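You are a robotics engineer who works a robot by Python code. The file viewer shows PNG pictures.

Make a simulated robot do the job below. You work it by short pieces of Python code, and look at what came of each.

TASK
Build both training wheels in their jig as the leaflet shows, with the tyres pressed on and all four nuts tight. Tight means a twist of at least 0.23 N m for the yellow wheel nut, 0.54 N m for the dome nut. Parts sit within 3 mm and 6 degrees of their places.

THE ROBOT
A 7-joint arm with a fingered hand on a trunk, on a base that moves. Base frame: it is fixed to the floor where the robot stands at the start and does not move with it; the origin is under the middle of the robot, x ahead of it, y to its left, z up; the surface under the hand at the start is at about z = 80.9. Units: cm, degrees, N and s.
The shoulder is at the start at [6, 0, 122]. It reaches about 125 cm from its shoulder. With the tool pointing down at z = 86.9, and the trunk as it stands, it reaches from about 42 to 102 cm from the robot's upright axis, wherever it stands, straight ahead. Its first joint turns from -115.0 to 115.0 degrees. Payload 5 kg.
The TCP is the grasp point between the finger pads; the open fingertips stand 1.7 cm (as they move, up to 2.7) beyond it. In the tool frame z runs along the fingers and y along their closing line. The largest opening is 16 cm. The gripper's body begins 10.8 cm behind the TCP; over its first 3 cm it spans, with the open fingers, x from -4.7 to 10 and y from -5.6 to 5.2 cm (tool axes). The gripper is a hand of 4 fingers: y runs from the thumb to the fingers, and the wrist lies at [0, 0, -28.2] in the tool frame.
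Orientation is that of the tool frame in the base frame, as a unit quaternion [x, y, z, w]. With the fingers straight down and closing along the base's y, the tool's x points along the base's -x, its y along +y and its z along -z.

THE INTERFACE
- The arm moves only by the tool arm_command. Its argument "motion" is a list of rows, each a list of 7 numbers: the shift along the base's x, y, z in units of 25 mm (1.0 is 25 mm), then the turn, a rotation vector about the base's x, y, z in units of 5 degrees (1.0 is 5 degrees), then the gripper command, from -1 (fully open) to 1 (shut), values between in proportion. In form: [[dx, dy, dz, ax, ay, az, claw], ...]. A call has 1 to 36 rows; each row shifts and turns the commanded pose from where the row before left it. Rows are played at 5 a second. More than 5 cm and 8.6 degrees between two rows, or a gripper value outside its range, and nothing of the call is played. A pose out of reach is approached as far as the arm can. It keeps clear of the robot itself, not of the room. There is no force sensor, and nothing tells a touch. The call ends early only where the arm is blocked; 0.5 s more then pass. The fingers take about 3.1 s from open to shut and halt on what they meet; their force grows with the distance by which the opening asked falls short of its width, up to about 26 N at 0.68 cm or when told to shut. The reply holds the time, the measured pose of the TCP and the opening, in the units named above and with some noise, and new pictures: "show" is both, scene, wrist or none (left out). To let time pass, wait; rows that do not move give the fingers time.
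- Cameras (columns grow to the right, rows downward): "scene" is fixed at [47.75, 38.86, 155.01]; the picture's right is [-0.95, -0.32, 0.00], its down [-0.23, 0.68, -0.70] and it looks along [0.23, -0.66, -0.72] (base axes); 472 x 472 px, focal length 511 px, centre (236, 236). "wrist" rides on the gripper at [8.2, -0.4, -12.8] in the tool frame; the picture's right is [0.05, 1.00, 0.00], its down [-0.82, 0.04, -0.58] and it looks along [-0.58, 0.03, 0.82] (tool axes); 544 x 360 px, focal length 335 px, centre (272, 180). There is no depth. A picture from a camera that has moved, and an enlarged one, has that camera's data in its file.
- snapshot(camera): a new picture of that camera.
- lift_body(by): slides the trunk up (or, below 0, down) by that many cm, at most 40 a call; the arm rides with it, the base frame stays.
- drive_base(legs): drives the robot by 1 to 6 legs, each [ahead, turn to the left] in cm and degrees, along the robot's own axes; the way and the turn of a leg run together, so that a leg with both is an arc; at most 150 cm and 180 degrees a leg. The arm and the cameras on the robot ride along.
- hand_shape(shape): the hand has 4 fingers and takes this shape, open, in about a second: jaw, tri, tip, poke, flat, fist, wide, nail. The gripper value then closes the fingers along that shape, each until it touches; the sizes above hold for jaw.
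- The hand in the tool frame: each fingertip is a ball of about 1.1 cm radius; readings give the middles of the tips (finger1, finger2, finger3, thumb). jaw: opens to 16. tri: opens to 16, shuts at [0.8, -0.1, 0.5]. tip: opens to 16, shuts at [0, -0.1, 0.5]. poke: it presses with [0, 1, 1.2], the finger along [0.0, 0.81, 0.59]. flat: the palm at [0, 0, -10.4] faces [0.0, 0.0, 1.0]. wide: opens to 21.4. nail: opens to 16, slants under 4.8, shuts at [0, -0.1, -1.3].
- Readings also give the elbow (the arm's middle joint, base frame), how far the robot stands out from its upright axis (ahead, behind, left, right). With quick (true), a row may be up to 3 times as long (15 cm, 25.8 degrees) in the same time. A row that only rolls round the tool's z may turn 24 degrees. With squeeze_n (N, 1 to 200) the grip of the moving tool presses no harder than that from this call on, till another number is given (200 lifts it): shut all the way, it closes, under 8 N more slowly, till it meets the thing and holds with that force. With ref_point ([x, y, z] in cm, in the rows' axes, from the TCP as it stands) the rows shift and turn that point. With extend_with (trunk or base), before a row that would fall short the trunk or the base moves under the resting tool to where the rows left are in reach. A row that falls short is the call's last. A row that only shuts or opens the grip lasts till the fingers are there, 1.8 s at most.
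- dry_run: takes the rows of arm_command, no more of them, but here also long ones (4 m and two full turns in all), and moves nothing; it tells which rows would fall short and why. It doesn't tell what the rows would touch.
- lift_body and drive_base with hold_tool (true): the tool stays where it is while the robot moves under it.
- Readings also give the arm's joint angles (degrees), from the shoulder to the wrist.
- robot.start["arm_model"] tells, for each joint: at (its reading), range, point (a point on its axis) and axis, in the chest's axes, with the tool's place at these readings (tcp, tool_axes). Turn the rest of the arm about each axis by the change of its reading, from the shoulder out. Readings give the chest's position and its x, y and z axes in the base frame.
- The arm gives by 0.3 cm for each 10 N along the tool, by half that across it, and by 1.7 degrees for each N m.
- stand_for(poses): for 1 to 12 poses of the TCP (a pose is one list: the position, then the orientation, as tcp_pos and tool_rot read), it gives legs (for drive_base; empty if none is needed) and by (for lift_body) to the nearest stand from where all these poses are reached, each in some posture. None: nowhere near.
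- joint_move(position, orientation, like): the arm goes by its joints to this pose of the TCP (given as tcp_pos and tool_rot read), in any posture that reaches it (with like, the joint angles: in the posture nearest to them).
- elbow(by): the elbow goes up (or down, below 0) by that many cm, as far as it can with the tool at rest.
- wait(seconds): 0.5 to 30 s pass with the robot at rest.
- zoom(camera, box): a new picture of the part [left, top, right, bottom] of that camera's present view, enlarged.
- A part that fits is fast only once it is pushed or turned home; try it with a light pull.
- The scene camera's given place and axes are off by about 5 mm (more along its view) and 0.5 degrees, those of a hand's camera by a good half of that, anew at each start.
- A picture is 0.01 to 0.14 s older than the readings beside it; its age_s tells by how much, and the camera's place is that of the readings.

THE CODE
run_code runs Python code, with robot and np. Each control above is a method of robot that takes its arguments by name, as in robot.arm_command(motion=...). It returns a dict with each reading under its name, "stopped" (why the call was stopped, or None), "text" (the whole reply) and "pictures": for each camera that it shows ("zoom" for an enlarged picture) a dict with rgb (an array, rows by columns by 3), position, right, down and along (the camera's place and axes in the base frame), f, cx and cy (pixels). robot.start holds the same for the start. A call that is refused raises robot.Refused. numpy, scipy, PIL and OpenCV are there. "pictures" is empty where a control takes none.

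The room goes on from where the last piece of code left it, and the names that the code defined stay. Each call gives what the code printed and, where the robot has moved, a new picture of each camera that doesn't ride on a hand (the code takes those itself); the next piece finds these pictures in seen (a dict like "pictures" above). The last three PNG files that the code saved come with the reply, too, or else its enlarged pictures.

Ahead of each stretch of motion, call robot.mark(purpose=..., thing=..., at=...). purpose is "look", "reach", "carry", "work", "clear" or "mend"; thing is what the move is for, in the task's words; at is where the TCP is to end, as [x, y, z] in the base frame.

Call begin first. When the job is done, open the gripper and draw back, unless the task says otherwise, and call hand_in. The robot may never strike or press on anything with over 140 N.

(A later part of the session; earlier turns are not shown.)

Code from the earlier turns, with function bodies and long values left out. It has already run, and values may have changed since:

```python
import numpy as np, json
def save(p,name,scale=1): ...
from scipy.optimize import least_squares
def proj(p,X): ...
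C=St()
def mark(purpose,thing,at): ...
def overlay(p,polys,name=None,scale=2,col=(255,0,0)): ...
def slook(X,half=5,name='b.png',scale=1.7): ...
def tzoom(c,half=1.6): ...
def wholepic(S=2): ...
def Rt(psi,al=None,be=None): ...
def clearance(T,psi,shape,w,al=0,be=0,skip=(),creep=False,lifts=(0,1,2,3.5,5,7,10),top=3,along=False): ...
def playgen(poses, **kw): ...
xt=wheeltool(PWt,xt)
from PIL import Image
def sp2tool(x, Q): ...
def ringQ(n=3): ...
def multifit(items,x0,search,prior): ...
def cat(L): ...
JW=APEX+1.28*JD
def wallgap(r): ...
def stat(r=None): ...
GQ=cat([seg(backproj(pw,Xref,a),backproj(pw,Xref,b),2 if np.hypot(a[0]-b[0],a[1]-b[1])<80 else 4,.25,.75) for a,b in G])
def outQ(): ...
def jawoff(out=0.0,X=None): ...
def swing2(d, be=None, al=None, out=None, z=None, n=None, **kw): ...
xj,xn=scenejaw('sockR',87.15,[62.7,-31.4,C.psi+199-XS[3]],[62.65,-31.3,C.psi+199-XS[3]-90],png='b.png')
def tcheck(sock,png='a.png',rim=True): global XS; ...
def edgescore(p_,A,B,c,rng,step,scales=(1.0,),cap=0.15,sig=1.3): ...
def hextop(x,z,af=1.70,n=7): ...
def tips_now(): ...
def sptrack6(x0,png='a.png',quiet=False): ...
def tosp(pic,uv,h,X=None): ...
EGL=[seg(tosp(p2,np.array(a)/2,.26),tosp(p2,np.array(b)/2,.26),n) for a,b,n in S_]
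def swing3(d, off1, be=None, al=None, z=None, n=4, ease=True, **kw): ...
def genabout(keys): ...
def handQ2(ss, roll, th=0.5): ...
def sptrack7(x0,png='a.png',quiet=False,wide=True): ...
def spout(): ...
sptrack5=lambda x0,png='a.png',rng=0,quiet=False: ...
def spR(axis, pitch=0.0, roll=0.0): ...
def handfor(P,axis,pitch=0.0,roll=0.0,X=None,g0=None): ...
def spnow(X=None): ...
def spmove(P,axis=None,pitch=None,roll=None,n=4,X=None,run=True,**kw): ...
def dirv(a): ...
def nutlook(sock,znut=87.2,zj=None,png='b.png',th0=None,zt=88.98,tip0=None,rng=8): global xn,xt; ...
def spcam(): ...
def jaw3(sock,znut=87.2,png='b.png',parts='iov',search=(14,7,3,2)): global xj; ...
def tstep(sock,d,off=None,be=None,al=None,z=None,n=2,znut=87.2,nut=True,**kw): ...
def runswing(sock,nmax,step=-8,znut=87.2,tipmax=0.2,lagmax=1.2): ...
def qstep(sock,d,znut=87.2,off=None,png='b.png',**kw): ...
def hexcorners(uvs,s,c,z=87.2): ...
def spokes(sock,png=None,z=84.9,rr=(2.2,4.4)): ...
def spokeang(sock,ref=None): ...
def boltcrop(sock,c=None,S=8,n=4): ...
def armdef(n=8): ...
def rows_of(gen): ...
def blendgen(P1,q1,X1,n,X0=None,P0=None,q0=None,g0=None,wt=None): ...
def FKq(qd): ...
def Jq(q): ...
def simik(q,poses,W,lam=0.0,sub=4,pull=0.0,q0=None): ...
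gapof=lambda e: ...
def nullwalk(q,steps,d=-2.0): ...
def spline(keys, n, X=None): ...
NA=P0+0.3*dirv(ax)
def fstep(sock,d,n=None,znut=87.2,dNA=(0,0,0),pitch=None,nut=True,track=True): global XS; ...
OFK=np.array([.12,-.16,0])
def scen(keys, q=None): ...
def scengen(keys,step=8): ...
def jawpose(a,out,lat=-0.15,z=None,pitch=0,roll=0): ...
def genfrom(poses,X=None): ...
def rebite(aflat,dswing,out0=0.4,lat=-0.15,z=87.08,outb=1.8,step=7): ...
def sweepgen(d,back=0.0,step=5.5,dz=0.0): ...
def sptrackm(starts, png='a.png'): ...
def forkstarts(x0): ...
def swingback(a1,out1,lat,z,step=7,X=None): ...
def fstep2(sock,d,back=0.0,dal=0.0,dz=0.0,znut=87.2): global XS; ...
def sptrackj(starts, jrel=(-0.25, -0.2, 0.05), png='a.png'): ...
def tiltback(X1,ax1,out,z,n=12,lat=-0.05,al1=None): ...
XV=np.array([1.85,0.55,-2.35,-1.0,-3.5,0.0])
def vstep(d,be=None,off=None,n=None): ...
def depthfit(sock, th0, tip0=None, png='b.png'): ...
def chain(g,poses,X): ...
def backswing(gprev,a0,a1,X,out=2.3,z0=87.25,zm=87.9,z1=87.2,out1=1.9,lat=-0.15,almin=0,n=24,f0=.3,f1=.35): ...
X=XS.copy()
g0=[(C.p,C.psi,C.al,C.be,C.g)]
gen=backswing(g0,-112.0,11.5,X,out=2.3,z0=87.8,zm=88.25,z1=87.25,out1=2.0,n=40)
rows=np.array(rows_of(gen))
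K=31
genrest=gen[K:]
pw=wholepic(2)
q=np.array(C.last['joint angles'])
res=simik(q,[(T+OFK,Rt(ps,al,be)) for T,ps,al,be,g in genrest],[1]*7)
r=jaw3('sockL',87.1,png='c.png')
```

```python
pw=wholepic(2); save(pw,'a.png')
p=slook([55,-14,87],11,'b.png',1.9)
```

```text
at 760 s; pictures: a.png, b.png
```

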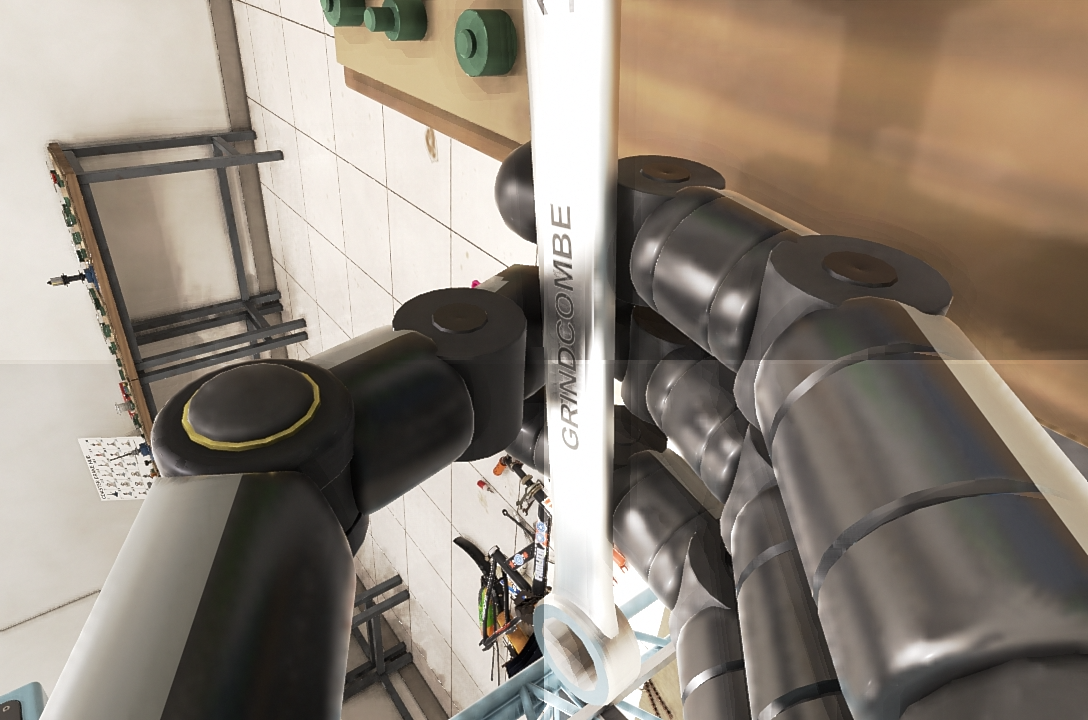

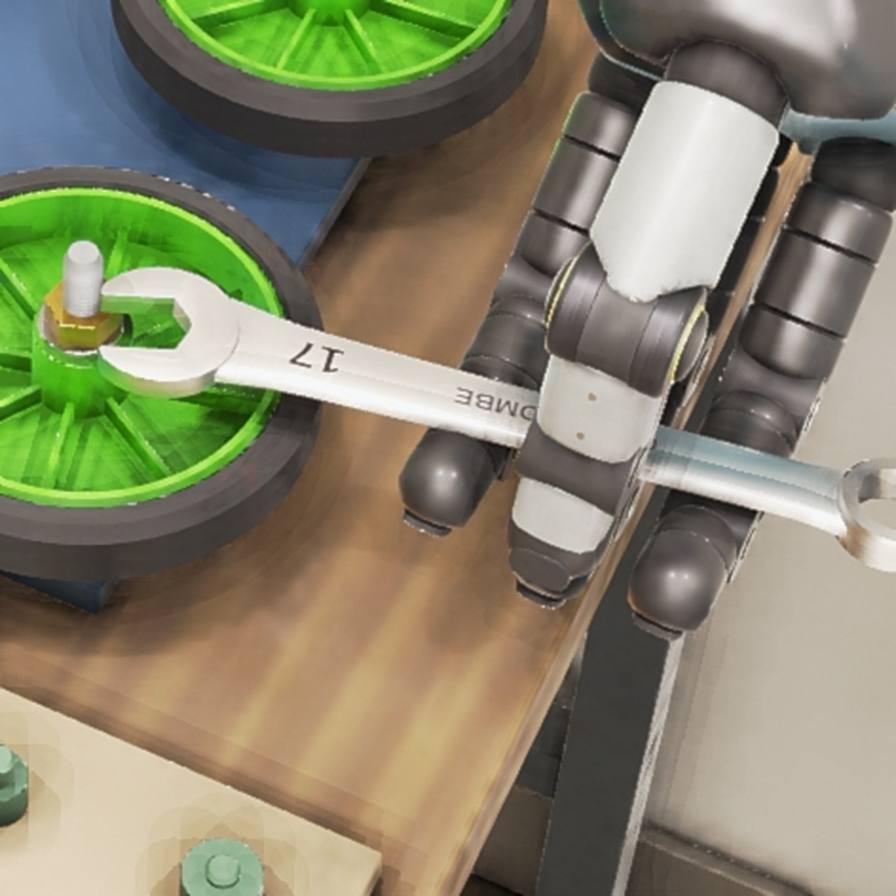

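```python
def spjoint(x0,png='a.png',soff=(0.0,0.0,0.0),rng=26,ws=1.0):
    x0=np.array(x0,float); p1=tzoom(sp2tool(x0,(0,0,.55))[0],3.0); p2=tzoom(sp2tool(x0,(12.5,0,0))[0],2.5); RQ=ringQ(); HQ=cat([GQ]+EGL); res=[]
    for dr in (-6,-3,0,3,6):
        x=x0.copy(); x[5]+=dr; c1=proj(p1,sp2tool(x,(0,0,.55)))[0]; c2=proj(p2,sp2tool(x,(12.5,0,.33)))[0]
        s1,d1,_=edgescore(p1,sp2tool(x,RQ[0]),sp2tool(x,RQ[1]),c1,rng,1,(.96,1,1.04),cap=.3); s2,d2,_=edgescore(p2,sp2tool(x,HQ[0]),sp2tool(x,HQ[1]),c2,rng,2,cap=0.6)
        x1=least_squares(lambda y:np.r_[proj(p1,sp2tool(y,(0,0,.55)))[0]-c1-d1,proj(p2,sp2tool(y,(12.5,0,.33)))[0]-c2-d2,(y-x)*[1,1,3,.1,.1,3]],x).x
        items=[(p1,lambda x:(sp2tool(x,RQ[0]),sp2tool(x,RQ[1]))),(p2,lambda x:(sp2tool(x,HQ[0]),sp2tool(x,HQ[1])))]
        y,rms=multifit(items,x1,(5,3,2),lambda y:(y-x1)*np.array([1,1,1,.1,.1,.05]))
        sc=edgescore(p1,sp2tool(y,RQ[0]),sp2tool(y,RQ[1]),c1,0,1,cap=.3)[0]+edgescore(p2,sp2tool(y,HQ[0]),sp2tool(y,HQ[1]),c2,0,1,cap=0.6)[0]; res.append((sc-rms*.3,rms,y))
    res.sort(key=lambda r:-r[0])
    for sc,rms,x in res[:3]: print('spanner',x.round(3),'rms',round(rms,2),'jaw',sp2tool(x,JW)[0].round(3),'score',round(sc,2))
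    x=res[0][2]
    if png: Image.fromarray(np.hstack([overlay(p_,[m(x)[0]],None,1)[:,40:500] for p_,m in items])).save(png)
    return x
XS=spjoint([2.0,0.7,-2.1,-4,-6,-50]); print(spnow(),spcam()); r=jaw3('sockL',87.1,png=None)
```

```text
spanner [  1.979   0.589  -1.753  -5.455  -9.067 -47.888] rms 0.03 jaw [11.331 -0.566  0.041] score 0.94
spanner [  1.982   0.589  -1.759  -5.46   -9.042 -47.882] rms 0.04 jaw [11.335 -0.567  0.031] score 0.93
spanner [  1.983   0.588  -1.761  -5.46   -9.032 -47.875] rms 0.05 jaw [11.336 -0.567  0.028] score 0.93
(array([ 62.976, -14.629,  87.457]), array([16.361,  1.05 ,  4.069])) (array([ 63.05 , -14.523,  87.539]), array([16.552,  1.195,  3.859]))
  cam jaw [ 63.05 -14.52  87.54] [16.6  1.2  3.9] scene jaw [ 63.193 -14.72   17.268] 0.15 | nut in jaw frame (along, left) [ 1.52  -1.263] angle -5.0
at 760 s; pictures: a.png
```

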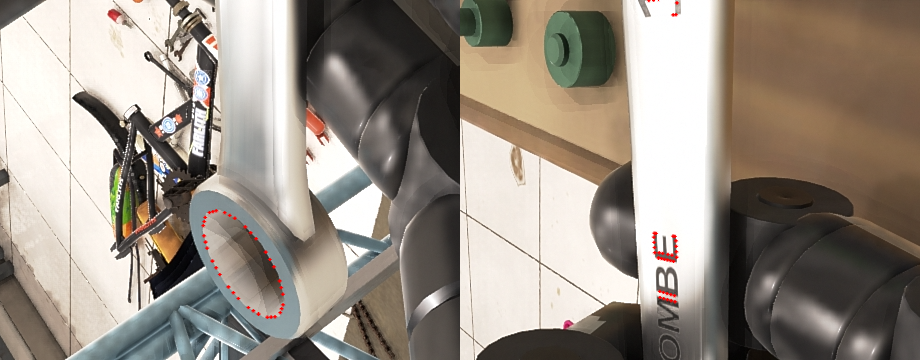

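```python
P0,q0=spnow()
keys=[(P0,q0),(P0-0.7*dirv(14)+[0,0,0.05],q0+[-1,0,-1]),jawpose(12.8,2.15,lat=0.2,z=87.35,pitch=0.3,roll=0.8),jawpose(12.3,2.0,lat=-0.12,z=87.15,pitch=0,roll=0)]
gen=spline(keys,7); r=playgen(gen)
XS=spjoint(XS,png=None); print(spnow(),spcam())
nutlook('sockL',87.1,png=None,th0=-197.7); r=jaw3('sockL',87.1,png='c.png')
```

```text
t=761.9 cmd=[ 51.786 -13.719  86.382] psi=-192.4 err=[ 0.014 -0.131  0.078] dpsi=0.39 tilt=[ 41.68 -10.88] w=0.0 j=[19.6, 54.7, -24.1, 119.9, 71.4, 69.6, -1.6] 
spanner [  1.984   0.623  -1.785  -4.468 -10.504 -45.223] rms 0.01 jaw [11.308 -0.379  0.233] score 0.93
spanner [  1.985   0.623  -1.786  -4.468 -10.506 -45.24 ] rms 0.02 jaw [11.309 -0.379  0.233] score 0.92
spanner [  1.983   0.623  -1.783  -4.469 -10.515 -45.194] rms 0.02 jaw [11.307 -0.38   0.236] score 0.92
(array([ 62.879, -15.899,  86.91 ]), array([12.839, -1.631,  2.983])) (array([ 62.987, -15.679,  87.166]), array([13.3  , -1.497,  3.085]))
  tip [ 64.981 -15.548] nut [  64.953  -15.49  -198.908] 0.25 | jaw axis 12.8 nut flats -108.9
  cam jaw [ 62.99 -15.68  87.17] [13.3 -1.5  3.1] scene jaw [ 63.006 -15.73   13.786] 0.05 | nut in jaw frame (along, left) [ 1.948 -0.231] angle -2.7
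at 762 s; pictures: scene, c.png
```

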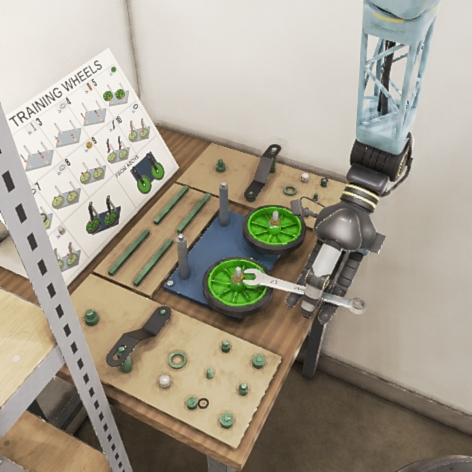

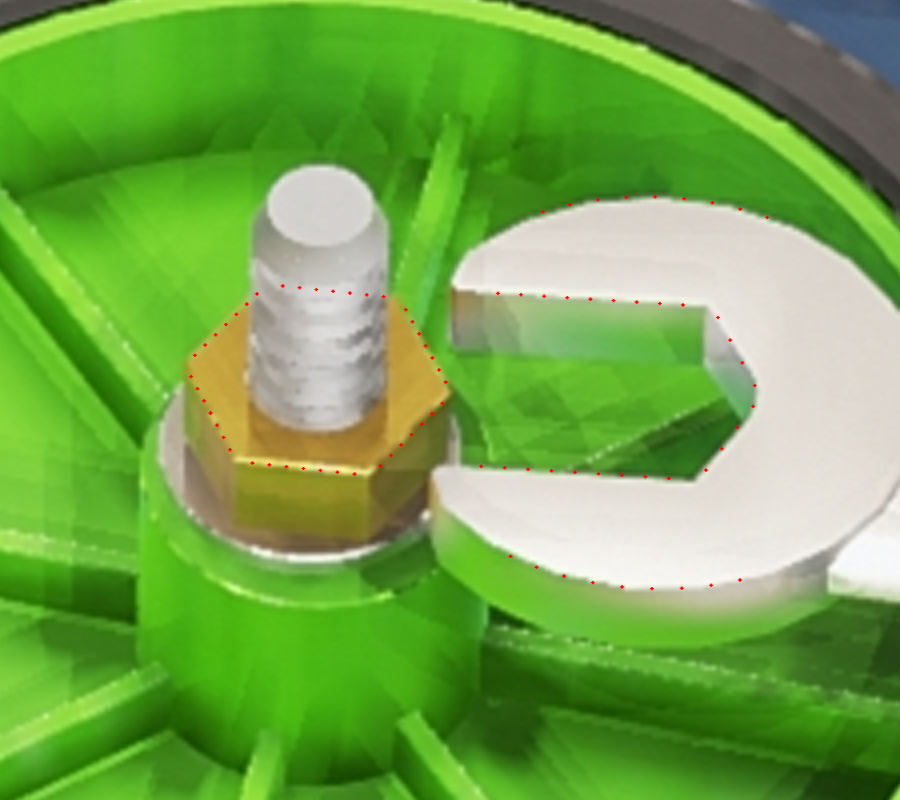

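```python
P0,q0=spnow(); q1=np.array([q0[0]-1.8,-1.0,1.0]); d=dirv(11.5)
keys=[(P0,q0),(P0+0.35*d+[0,0,0.03],q1),(P0+1.55*d+[0,0,0.03],q1)]
gen=spline(keys,8); r=playgen(gen)
XS=spjoint(XS,png=None); print(spnow(),spcam())
nutlook('sockL',87.1,png=None,th0=-197.7); r=jaw3('sockL',87.1,png='c.png')
```

```text
t=763.7 cmd=[ 53.28  -13.114  86.23 ] psi=-193.6 err=[-0.05  -0.176  0.11 ] dpsi=0.50 tilt=[ 40.03 -12.44] w=0.0 j=[18.5, 53.9, -23.4, 120.5, 74.3, 67.2, -1.1] 
spanner [  1.909   0.629  -1.807  -4.668 -10.892 -45.856] rms 0.03 jaw [11.215 -0.402  0.277] score 0.97
spanner [  1.909   0.629  -1.807  -4.663 -10.892 -45.836] rms 0.03 jaw [11.215 -0.402  0.277] score 0.97
spanner [  1.908   0.629  -1.806  -4.667 -10.9   -45.862] rms 0.04 jaw [11.214 -0.402  0.28 ] score 0.97
(array([ 64.218, -15.54 ,  86.921]), array([11.454, -1.127,  0.338])) (array([ 64.375, -15.445,  87.109]), array([11.932, -1.09 ,  0.427]))
  tip [ 64.997 -15.544] nut [  64.985  -15.537 -199.294] 0.43 | jaw axis 11.5 nut flats -109.3
  cam jaw [ 64.37 -15.44  87.11] [11.9 -1.1  0.4] scene jaw [ 64.476 -15.493  13.001] 0.2 | nut in jaw frame (along, left) [ 0.486 -0.157] angle -2.3
at 765 s; pictures: scene, c.png
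```

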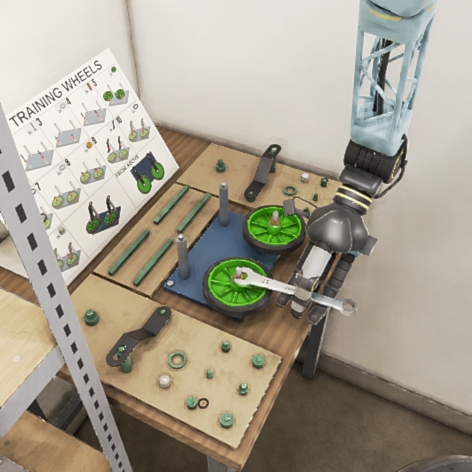

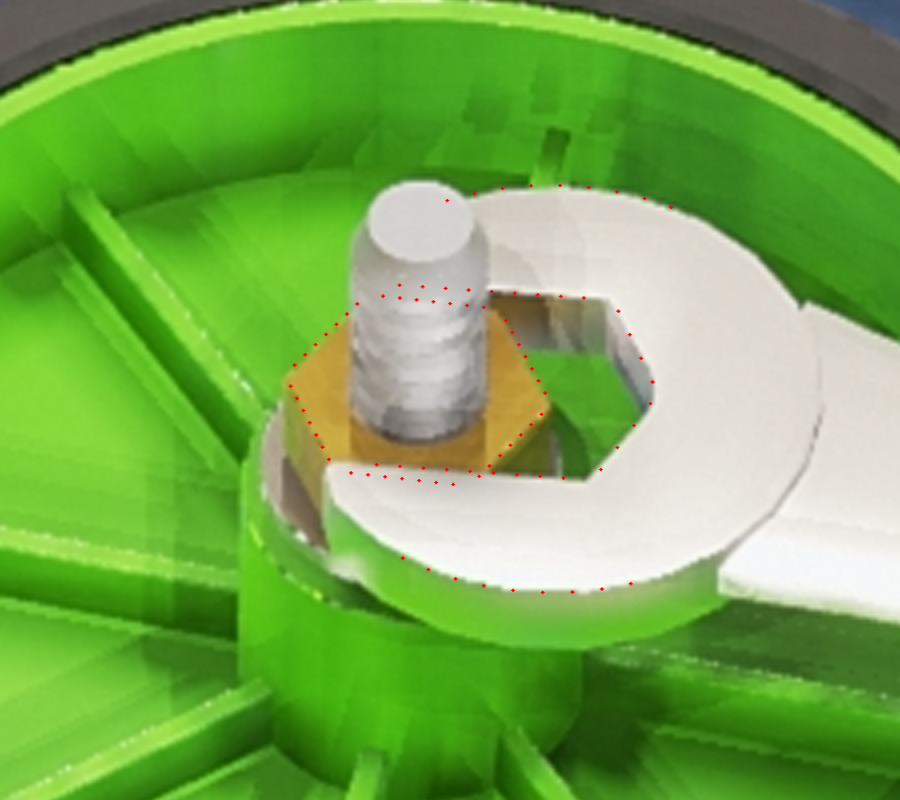

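```python
import linecache
ks=sorted([k for k in linecache.cache if k.startswith('code')],key=lambda s:int(s[4:]))
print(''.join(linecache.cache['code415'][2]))
gen=tiltback(XV,-1.0,0.2,86.9)
T,ps,al,be,g=gen[-1]; offV=Rt(ps,al,be).T@(NA-T); gs=[(NA-Rt(p_,al,be)@offV,p_,al,be,g) for p_ in np.arange(ps-6,-325,-6)]
o=simik(C.last['joint angles'],[(T+OFK,Rt(ps,al,be)) for T,ps,al,be,g in gen+gs],[1]*7,sub=3)
for (T,ps,al,be,g),(q,e) in list(zip(gen+gs,o))[1::2]: print(T.round(1),round(ps,1),round(al),round(be,1),q.round(0),gapof(e))
print(offV)
```

```text
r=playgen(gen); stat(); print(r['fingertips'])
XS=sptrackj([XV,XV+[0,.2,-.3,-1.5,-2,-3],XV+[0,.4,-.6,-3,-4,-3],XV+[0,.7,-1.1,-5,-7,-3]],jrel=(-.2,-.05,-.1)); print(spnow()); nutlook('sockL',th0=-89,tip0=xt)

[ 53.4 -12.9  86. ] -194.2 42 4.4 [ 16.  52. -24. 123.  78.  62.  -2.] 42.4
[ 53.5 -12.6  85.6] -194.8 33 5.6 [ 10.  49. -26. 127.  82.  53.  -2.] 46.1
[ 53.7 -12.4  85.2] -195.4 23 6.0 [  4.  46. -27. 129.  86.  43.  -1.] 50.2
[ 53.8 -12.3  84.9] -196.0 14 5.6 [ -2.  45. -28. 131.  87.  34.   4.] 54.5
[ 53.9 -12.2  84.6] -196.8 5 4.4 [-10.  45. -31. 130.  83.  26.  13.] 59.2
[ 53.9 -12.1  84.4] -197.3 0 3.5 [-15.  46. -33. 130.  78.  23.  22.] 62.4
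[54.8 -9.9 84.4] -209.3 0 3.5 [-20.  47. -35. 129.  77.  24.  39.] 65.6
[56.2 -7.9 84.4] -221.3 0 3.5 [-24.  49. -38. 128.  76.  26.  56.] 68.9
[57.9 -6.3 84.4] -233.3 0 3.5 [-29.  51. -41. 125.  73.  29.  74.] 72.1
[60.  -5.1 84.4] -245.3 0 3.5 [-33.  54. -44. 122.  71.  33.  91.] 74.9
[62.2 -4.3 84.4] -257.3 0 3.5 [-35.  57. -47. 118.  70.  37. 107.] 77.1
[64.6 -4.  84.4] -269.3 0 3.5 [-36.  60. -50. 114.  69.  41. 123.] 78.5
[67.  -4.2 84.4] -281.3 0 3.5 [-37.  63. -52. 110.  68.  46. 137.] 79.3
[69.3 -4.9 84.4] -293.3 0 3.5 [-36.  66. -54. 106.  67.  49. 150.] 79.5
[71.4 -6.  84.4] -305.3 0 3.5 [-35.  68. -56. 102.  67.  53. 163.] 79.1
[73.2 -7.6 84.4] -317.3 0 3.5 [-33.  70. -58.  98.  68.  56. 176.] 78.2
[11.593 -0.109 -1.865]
at 765 s; pictures: none, as the robot has not moved
```

```python
mark('work','yellow wheel nut',gen[-1][0])
r=playgen(gen); stat(); print(r['fingertips'])
XS=sptrackj([XV,XV+[0,.2,-.3,-1.5,-2,-3],XV+[0,.4,-.6,-3,-4,-3],XV+[0,.7,-1.1,-5,-7,-3]],jrel=(-.2,-.05,-.1)); print(spnow()); nutlook('sockL',87.1,th0=-91,tip0=xt)
```

```text
t=767.5 cmd=[ 53.879 -12.125  84.442] psi=-197.3 err=[-0.019 -0.275  0.188] dpsi=0.03 tilt=[-0.89 -3.57] w=0.0 j=[-14.1, 45.9, -32.7, 130.0, 78.2, 23.0, 21.7] 
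  elbow [44.02, 7.28, 154.02] wall gap 62.2 chest [0.0, -0.06, 122.01] out [63.5, 31.0, 35.0, 35.0]
[[2.95, 0.03, 0.48], [-0.01, 1.23, 1.0], [-3.01, 0.05, 0.54], [-0.02, -0.2, 0.25]]
spanner [ 1.701  0.781 -3.01  -1.959 -3.649  9.657] rms 0.22 jaw [11.252  0.071 -2.465] score 0.63
(array([ 64.436, -15.491,  87.589]), array([-0.043, -0.149,  9.598]))
  tip [ 65.108 -15.4  ] nut [ 65.058 -15.439 -83.546] 0.18 | jaw axis -0.0 nut flats 6.5
at 769 s; pictures: scene, a.png, b.png
```

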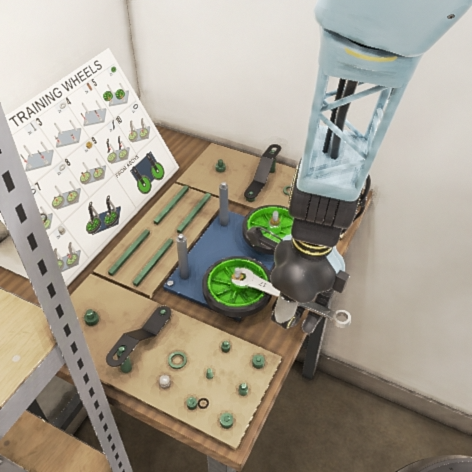

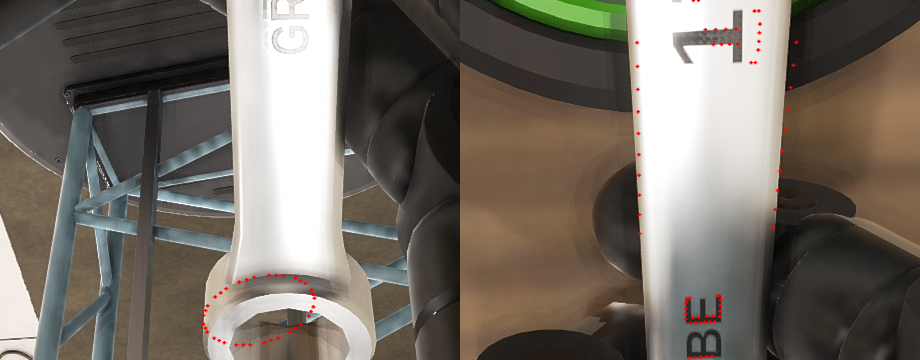

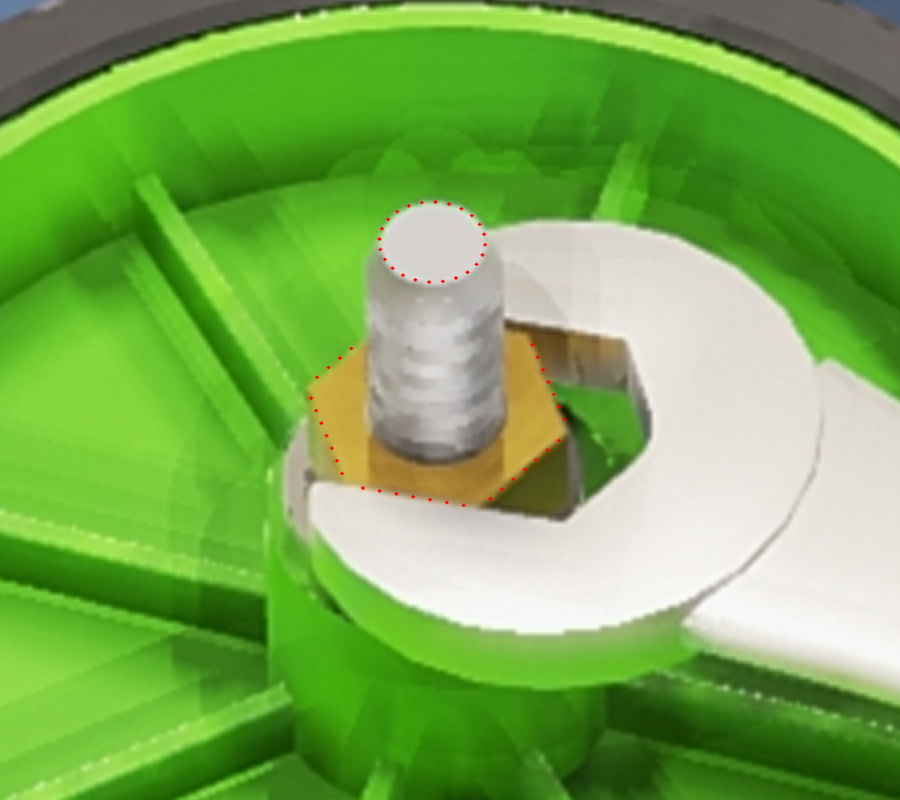

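```python
XS=spjoint([1.6,0.8,-2.6,-4,-3,0],rng=44); print(spnow(),spcam()); r=jaw3('sockL',87.1,png='c.png'); save(wholepic(2),'b.png')
```

```text
spanner [ 1.457  0.824 -2.646 -3.286 -3.981  5.145] rms 0.27 jaw [10.983 -0.11  -2.016] score 0.63
spanner [ 1.456  0.831 -2.64  -3.318 -4.005  4.2  ] rms 0.33 jaw [10.981 -0.109 -1.999] score 0.63
spanner [ 1.461  0.974 -2.634 -4.612 -4.34  -4.783] rms 0.29 jaw [10.954 -0.18  -1.877] score 0.63
(array([ 64.26 , -15.246,  87.125]), array([ 1.281, -0.484,  5.005])) (array([ 64.475, -15.21 ,  87.434]), array([ 1.328, -0.372,  5.066]))
  cam jaw [ 64.47 -15.21  87.43] [ 1.3 -0.4  5.1] scene jaw [ 64.667 -14.831   2.906] 0.26 | nut in jaw frame (along, left) [ 0.36  -0.627] angle 3.5
at 773 s; pictures: a.png, c.png, b.png
```

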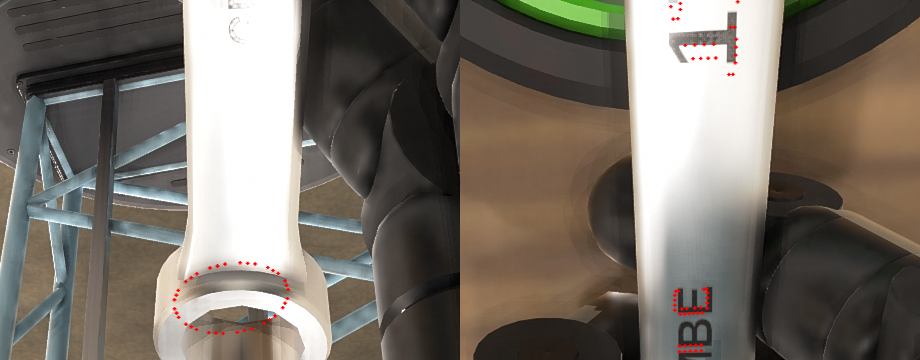

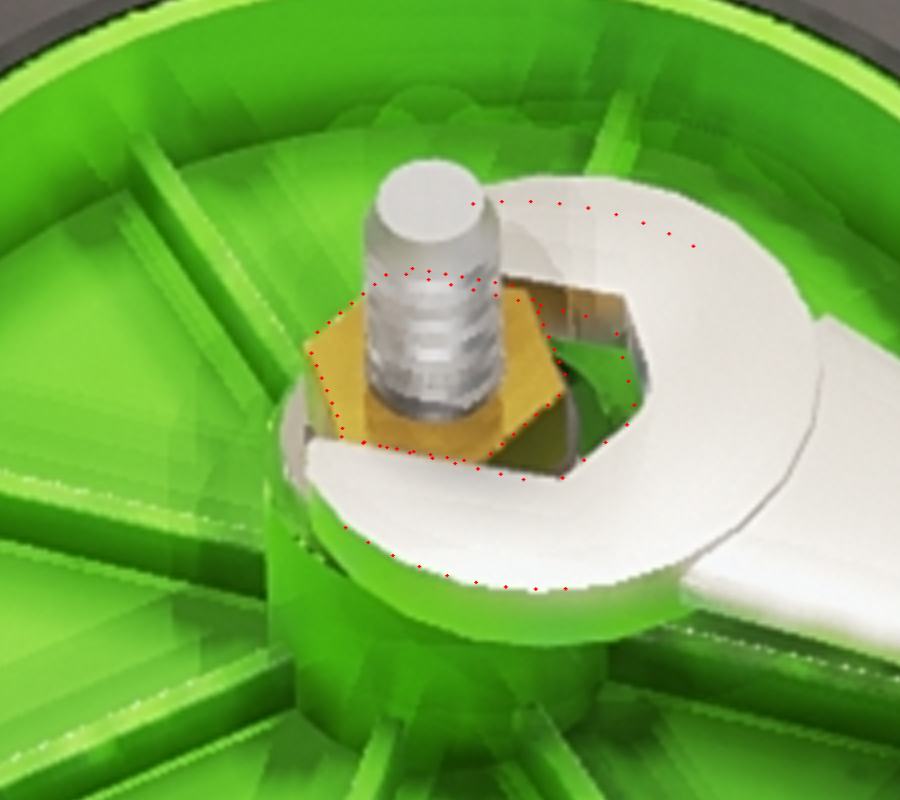

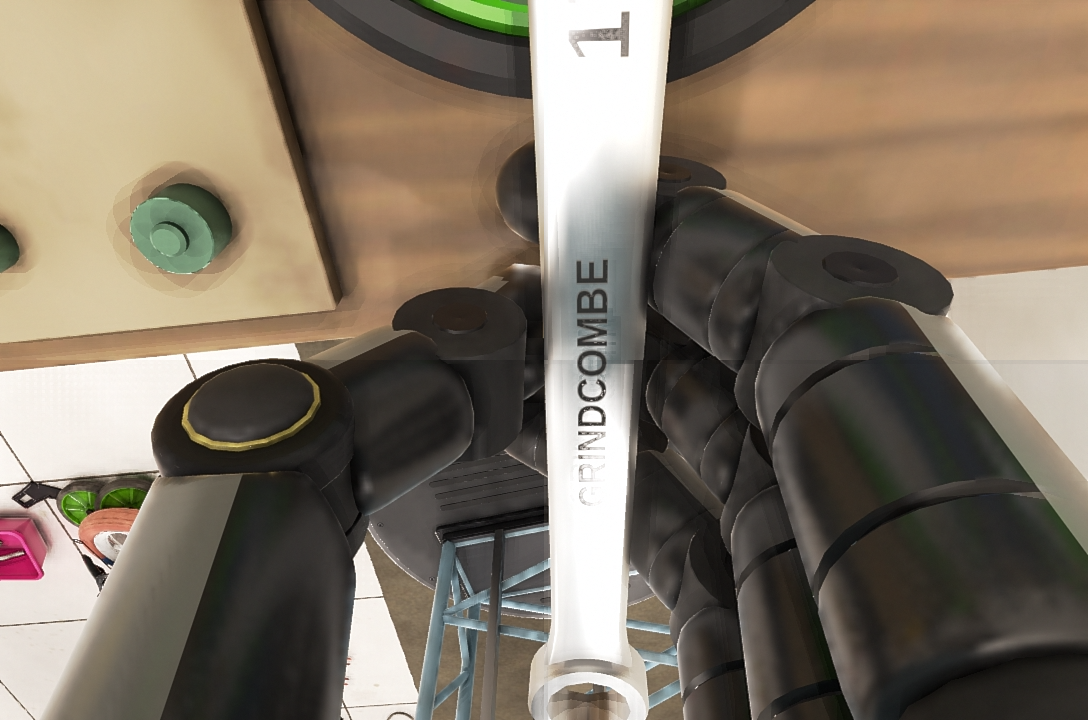

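```python
XS=sptrackj([[1.55,1.2,-3.2,-6.5,-9,-3],[1.55,1.0,-3.0,-6,-7,-3],[1.55,1.4,-3.5,-8,-11,-3],[1.55,1.2,-2.8,-7,-6,-3],[1.4,1.2,-3.2,-7,-9,-3],[1.7,1.2,-3.2,-7,-9,-3]],jrel=(-.5,-.05,-.1)); print(spnow(),spcam())
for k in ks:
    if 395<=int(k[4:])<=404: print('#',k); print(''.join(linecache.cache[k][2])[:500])
```

```text
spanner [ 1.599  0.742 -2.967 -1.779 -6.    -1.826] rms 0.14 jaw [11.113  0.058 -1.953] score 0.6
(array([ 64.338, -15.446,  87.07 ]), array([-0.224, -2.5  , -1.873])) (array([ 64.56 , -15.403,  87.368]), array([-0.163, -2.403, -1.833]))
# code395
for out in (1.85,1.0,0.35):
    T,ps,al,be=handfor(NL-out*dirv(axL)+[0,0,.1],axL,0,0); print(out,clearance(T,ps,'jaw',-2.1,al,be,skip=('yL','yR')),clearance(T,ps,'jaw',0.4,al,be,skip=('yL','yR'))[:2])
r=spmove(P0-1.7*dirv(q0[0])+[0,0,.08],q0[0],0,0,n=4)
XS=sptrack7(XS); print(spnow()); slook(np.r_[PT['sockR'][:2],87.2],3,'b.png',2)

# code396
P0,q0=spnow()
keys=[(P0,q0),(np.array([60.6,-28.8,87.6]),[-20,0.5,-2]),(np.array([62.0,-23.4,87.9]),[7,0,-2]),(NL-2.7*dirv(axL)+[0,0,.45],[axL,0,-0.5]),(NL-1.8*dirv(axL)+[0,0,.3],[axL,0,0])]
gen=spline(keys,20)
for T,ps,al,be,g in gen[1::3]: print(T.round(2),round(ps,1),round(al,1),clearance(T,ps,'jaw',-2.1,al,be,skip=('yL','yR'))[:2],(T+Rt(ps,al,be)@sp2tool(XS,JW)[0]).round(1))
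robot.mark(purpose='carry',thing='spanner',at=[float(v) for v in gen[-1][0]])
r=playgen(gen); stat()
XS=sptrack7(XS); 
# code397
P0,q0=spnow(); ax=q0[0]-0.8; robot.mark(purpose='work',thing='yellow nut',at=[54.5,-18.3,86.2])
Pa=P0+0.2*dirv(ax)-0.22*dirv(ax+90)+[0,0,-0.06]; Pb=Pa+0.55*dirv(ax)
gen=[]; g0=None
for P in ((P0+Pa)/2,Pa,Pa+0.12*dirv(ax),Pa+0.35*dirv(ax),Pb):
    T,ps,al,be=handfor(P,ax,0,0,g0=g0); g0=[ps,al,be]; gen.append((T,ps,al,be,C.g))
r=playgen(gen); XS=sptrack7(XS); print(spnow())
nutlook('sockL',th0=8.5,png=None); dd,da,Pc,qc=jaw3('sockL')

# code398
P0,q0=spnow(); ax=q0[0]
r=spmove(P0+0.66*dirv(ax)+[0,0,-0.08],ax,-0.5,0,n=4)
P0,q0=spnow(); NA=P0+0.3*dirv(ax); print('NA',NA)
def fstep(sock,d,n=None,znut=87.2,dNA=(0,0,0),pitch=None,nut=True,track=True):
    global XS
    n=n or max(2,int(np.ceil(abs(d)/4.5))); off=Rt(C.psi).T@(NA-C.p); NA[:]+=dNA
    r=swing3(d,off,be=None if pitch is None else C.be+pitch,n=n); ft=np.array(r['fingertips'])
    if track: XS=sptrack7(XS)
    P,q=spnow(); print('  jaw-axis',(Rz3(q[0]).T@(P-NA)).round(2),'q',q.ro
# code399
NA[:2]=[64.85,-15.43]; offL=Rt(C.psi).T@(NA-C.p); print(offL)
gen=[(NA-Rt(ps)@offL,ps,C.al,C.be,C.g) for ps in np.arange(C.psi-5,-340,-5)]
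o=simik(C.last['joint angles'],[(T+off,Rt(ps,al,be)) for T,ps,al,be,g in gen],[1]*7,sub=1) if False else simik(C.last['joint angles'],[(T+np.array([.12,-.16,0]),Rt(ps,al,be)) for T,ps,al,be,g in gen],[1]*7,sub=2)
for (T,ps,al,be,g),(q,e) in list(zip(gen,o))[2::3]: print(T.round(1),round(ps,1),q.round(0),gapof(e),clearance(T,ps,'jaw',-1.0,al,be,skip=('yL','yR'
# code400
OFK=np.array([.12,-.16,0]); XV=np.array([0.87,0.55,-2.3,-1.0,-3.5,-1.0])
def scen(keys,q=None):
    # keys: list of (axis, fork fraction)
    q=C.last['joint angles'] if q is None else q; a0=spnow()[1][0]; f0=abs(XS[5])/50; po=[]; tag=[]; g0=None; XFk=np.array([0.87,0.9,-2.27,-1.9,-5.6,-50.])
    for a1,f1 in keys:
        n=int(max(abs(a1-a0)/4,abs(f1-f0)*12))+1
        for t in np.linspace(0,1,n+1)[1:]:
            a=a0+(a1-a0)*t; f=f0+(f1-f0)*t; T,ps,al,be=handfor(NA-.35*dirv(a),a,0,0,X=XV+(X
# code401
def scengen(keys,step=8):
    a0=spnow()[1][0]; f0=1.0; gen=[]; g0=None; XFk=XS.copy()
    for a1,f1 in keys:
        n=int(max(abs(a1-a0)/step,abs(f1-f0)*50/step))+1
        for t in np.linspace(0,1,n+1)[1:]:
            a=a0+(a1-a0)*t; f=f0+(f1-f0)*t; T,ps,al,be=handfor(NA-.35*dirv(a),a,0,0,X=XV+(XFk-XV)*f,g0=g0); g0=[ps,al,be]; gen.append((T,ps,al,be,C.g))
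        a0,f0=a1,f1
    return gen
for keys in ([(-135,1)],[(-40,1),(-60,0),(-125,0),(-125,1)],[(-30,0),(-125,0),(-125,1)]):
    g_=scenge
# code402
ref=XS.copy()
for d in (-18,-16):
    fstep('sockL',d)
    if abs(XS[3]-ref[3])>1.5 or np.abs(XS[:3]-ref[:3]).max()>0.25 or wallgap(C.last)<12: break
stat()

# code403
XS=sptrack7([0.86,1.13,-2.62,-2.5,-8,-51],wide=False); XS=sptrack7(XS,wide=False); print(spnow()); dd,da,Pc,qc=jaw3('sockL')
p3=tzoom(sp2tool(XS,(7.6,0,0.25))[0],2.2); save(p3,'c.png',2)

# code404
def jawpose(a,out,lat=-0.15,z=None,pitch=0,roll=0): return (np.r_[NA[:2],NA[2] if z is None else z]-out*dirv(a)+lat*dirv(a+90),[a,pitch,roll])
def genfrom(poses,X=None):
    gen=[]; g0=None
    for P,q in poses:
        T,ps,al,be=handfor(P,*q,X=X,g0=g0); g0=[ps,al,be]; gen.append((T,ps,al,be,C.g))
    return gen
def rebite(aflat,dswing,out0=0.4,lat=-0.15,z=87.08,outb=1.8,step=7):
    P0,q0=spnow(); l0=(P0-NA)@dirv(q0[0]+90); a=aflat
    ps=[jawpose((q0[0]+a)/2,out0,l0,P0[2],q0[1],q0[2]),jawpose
at 776 s; pictures: a.png
```

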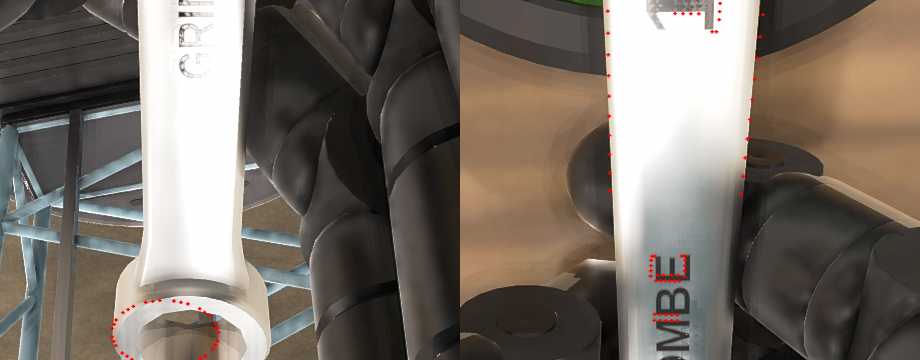

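```python
def nutang(sock,znut,th0,png=None):
    vals=[]
    for k in range(3):
        import io,contextlib
        with contextlib.redirect_stdout(io.StringIO()): nutlook(sock,znut,th0=th0,tip0=xt,png=png if k==2 else None)
        vals.append(xn.copy())
    print('  nut flats',np.round([v[2]+90 for v in vals],1),'centre',np.mean(vals,0)[:2].round(2),'tip',xt.round(2),'hand axis',round(C.psi+196.3,1)); return np.median([v[2] for v in vals])
th=-84
for k in range(2):
    ft,e=vstep(-5,be=C.be-0.3); th=nutang('sockL',87.1,th-2,png='b.png')
    if ft[2,1]>0.45: break
save(wholepic(2),'a.png')
```

```text
t=778.7 cmd=[ 54.197 -11.176  84.502] psi=-202.3 err=[-0.047 -0.174  0.178] dpsi=0.15 tilt=[-1.16 -2.93] w=0.0 j=[-16.4, 46.5, -33.9, 129.7, 76.8, 23.8, 29.6] 
   tips y [ 0.03  1.23  0.05 -0.2 ] err [ 0.03  0.18 -0.18] z 84.5 elbow [44.06, 8.68, 153.97]
  nut flats [2.6 2.6 2.5] centre [ 65.04 -15.33] tip [ 65.09 -15.27] hand axis -6.0
t=779.9 cmd=[ 54.596 -10.258  84.562] psi=-207.3 err=[-0.106 -0.282  0.068] dpsi=0.34 tilt=[-1.31 -2.51] w=0.0 j=[-18.7, 47.1, -35.1, 129.1, 75.3, 24.8, 37.6] 
   tips y [ 0.03  1.23  0.05 -0.2 ] err [ 0.04  0.3  -0.07] z 84.56 elbow [43.91, 10.52, 153.35]
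  nut flats [-2.5 -2.5 -2.9] centre [ 65.06 -15.31] tip [ 65.11 -15.24] hand axis -11.0
at 781 s; pictures: scene, b.png, a.png
```

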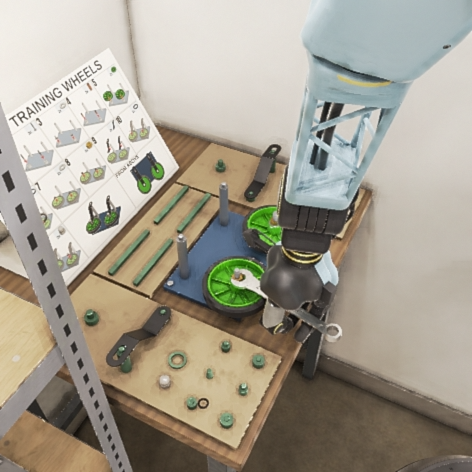

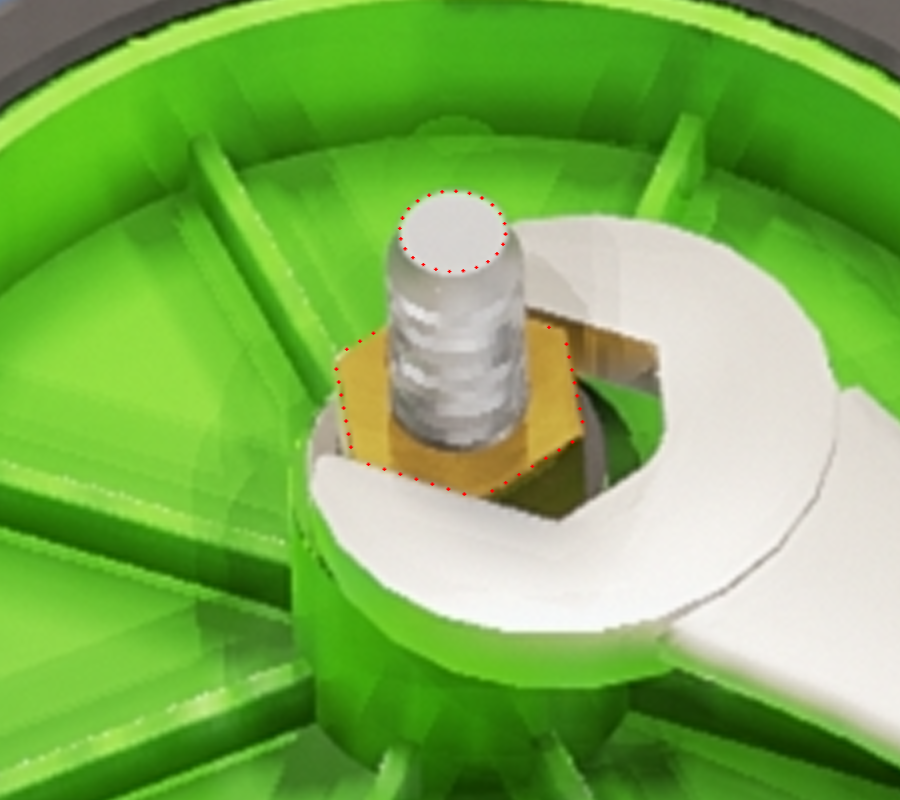

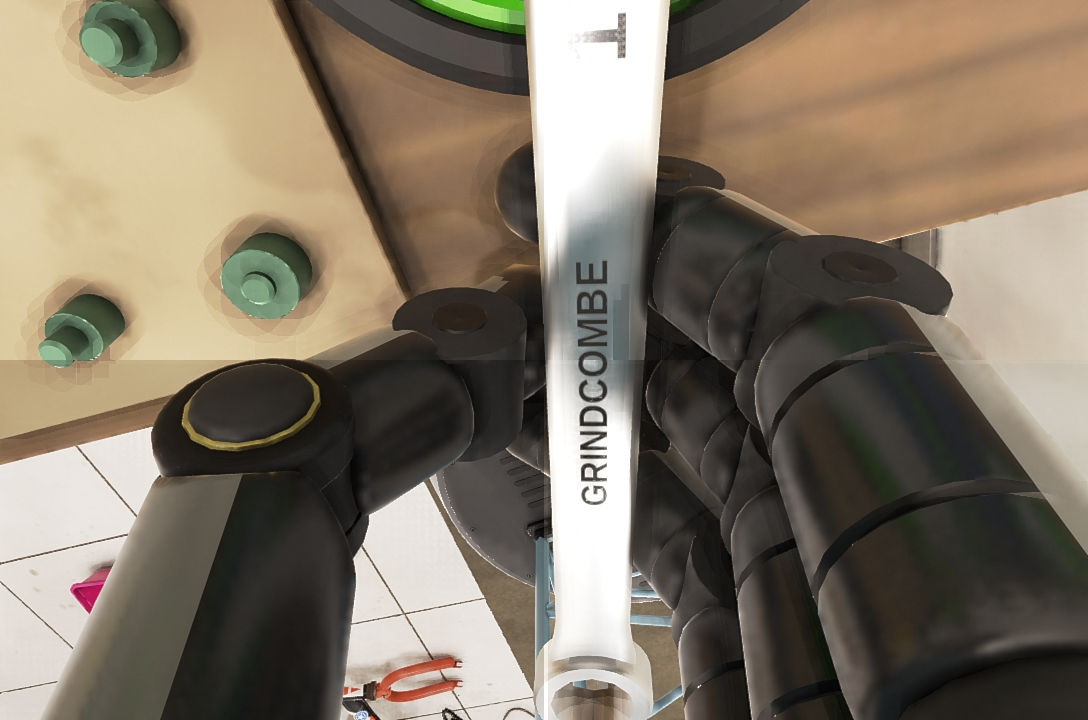

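```python
for be_ in (1.0,-0.8,-1.6,-1.6):
    ft,e=vstep(-10,be=be_)
    if ft[2,1]>0.12 or abs(ft[1,1]-1.23)>.25 or e[1]>0.45: break
th=nutang('sockL',87.1,C.psi+196.3+8-90,png='b.png'); save(wholepic(2),'a.png')
```

```text
t=783.7 cmd=[55.591 -8.511 84.944] psi=-217.3 err=[-0.101 -0.289  0.216] dpsi=0.10 tilt=[-0.44 -0.94] w=0.0 j=[-23.7, 49.1, -39.3, 127.2, 72.3, 29.8, 53.6] 
   tips y [ 0.03  1.23  0.17 -0.2 ] err [ 0.1   0.29 -0.21] z 84.94 elbow [43.58, 13.65, 152.21]
  nut flats [-10.3  -9.4  -9.6] centre [ 65.13 -15.29] tip [ 65.26 -15.23] hand axis -21.0
at 785 s; pictures: scene, b.png, a.png
```

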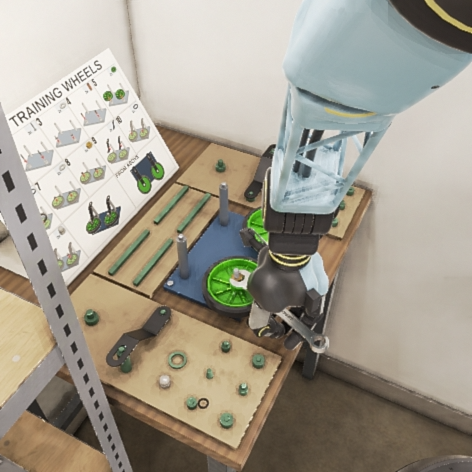

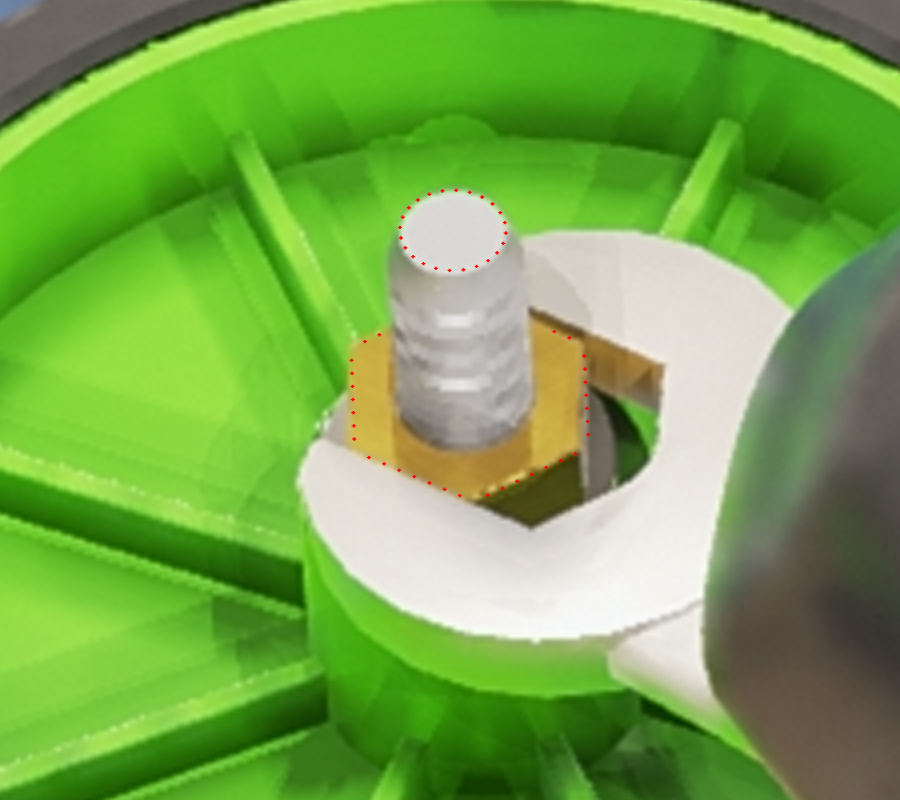

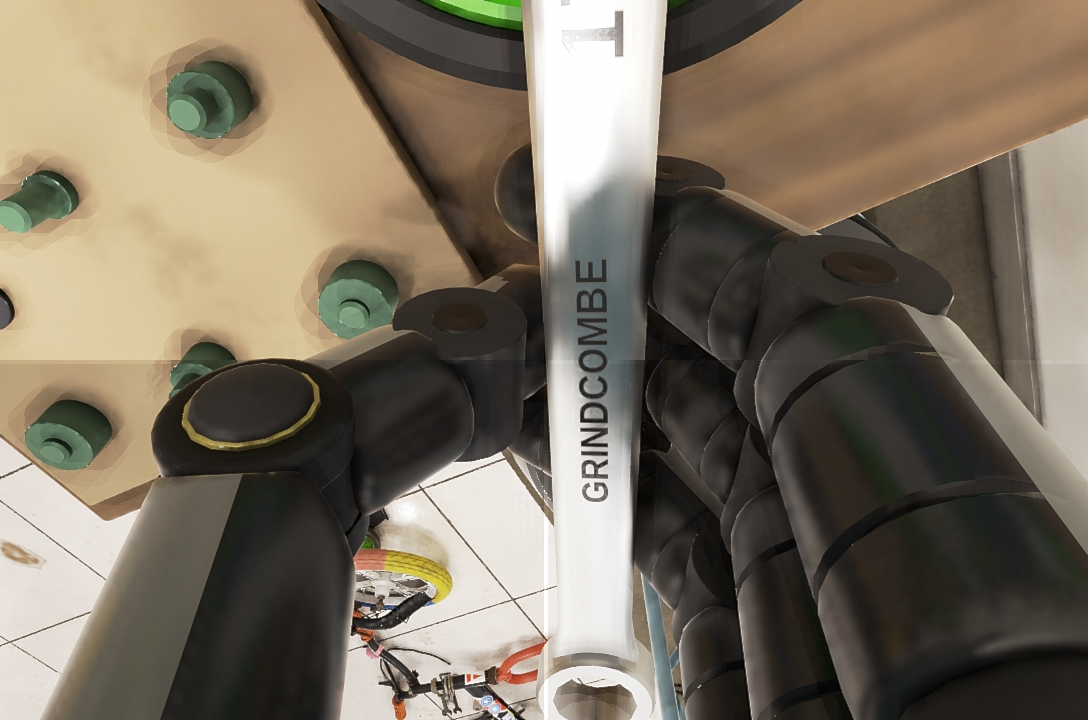

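```python
offV=Rt(C.psi).T@(NA-C.p)
for p_,b_ in ((-222.3,1.0),(-227.3,0.5),(-232.3,0),(-237.3,-0.5),(-242,-1)):
    T=NA-Rt(p_,C.al,b_)@offV; print(p_,T.round(2),clearance(T-[0,0,.55],p_,'jaw',-1,C.al,b_,skip=('yL','yR','wheelL'),lifts=(0,)))
ft,e=vstep(-5,be=1.0); th=nutang('sockL',87.1,th-3,png='b.png')
```

```text
-222.3 [56.23 -7.73 84.94] [(1.74, 'pgL2', 'thumb'), (4.4, 'pgL1', 'thumb'), (4.66, 'plate', 'outer')]
-227.3 [56.92 -6.99 85.05] [(1.23, 'pgL2', 'thumb'), (3.7, 'pgL1', 'thumb'), (4.41, 'plate', 'outer')]
-232.3 [57.68 -6.32 85.15] [(0.99, 'pgL2', 'outer'), (3.03, 'pgL1', 'thumb'), (4.21, 'plate', 'outer')]
-237.3 [58.49 -5.72 85.25] [(0.75, 'pgL2', 'outer'), (2.39, 'pgL1', 'thumb'), (3.94, 'pgL3', 'outer')]
-242 [59.3  -5.22 85.35] [(0.87, 'pgL2', 'outer'), (1.79, 'pgL1', 'thumb'), (3.09, 'pgL3', 'outer')]
t=787.4 cmd=[56.229 -7.73  84.944] psi=-222.3 err=[-0.049 -0.29   0.036] dpsi=0.36 tilt=[-0.43 -0.81] w=0.0 j=[-25.2, 49.8, -40.1, 126.4, 72.0, 30.8, 60.0] 
   tips y [ 0.03  1.23  0.17 -0.2 ] err [ 0.16  0.25 -0.03] z 84.94 elbow [43.7, 14.76, 152.08]
  nut flats [-13.4 -13.2 -13.5] centre [ 65.19 -15.24] tip [ 65.35 -15.16] hand axis -26.0
at 788 s; pictures: scene, b.png
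```

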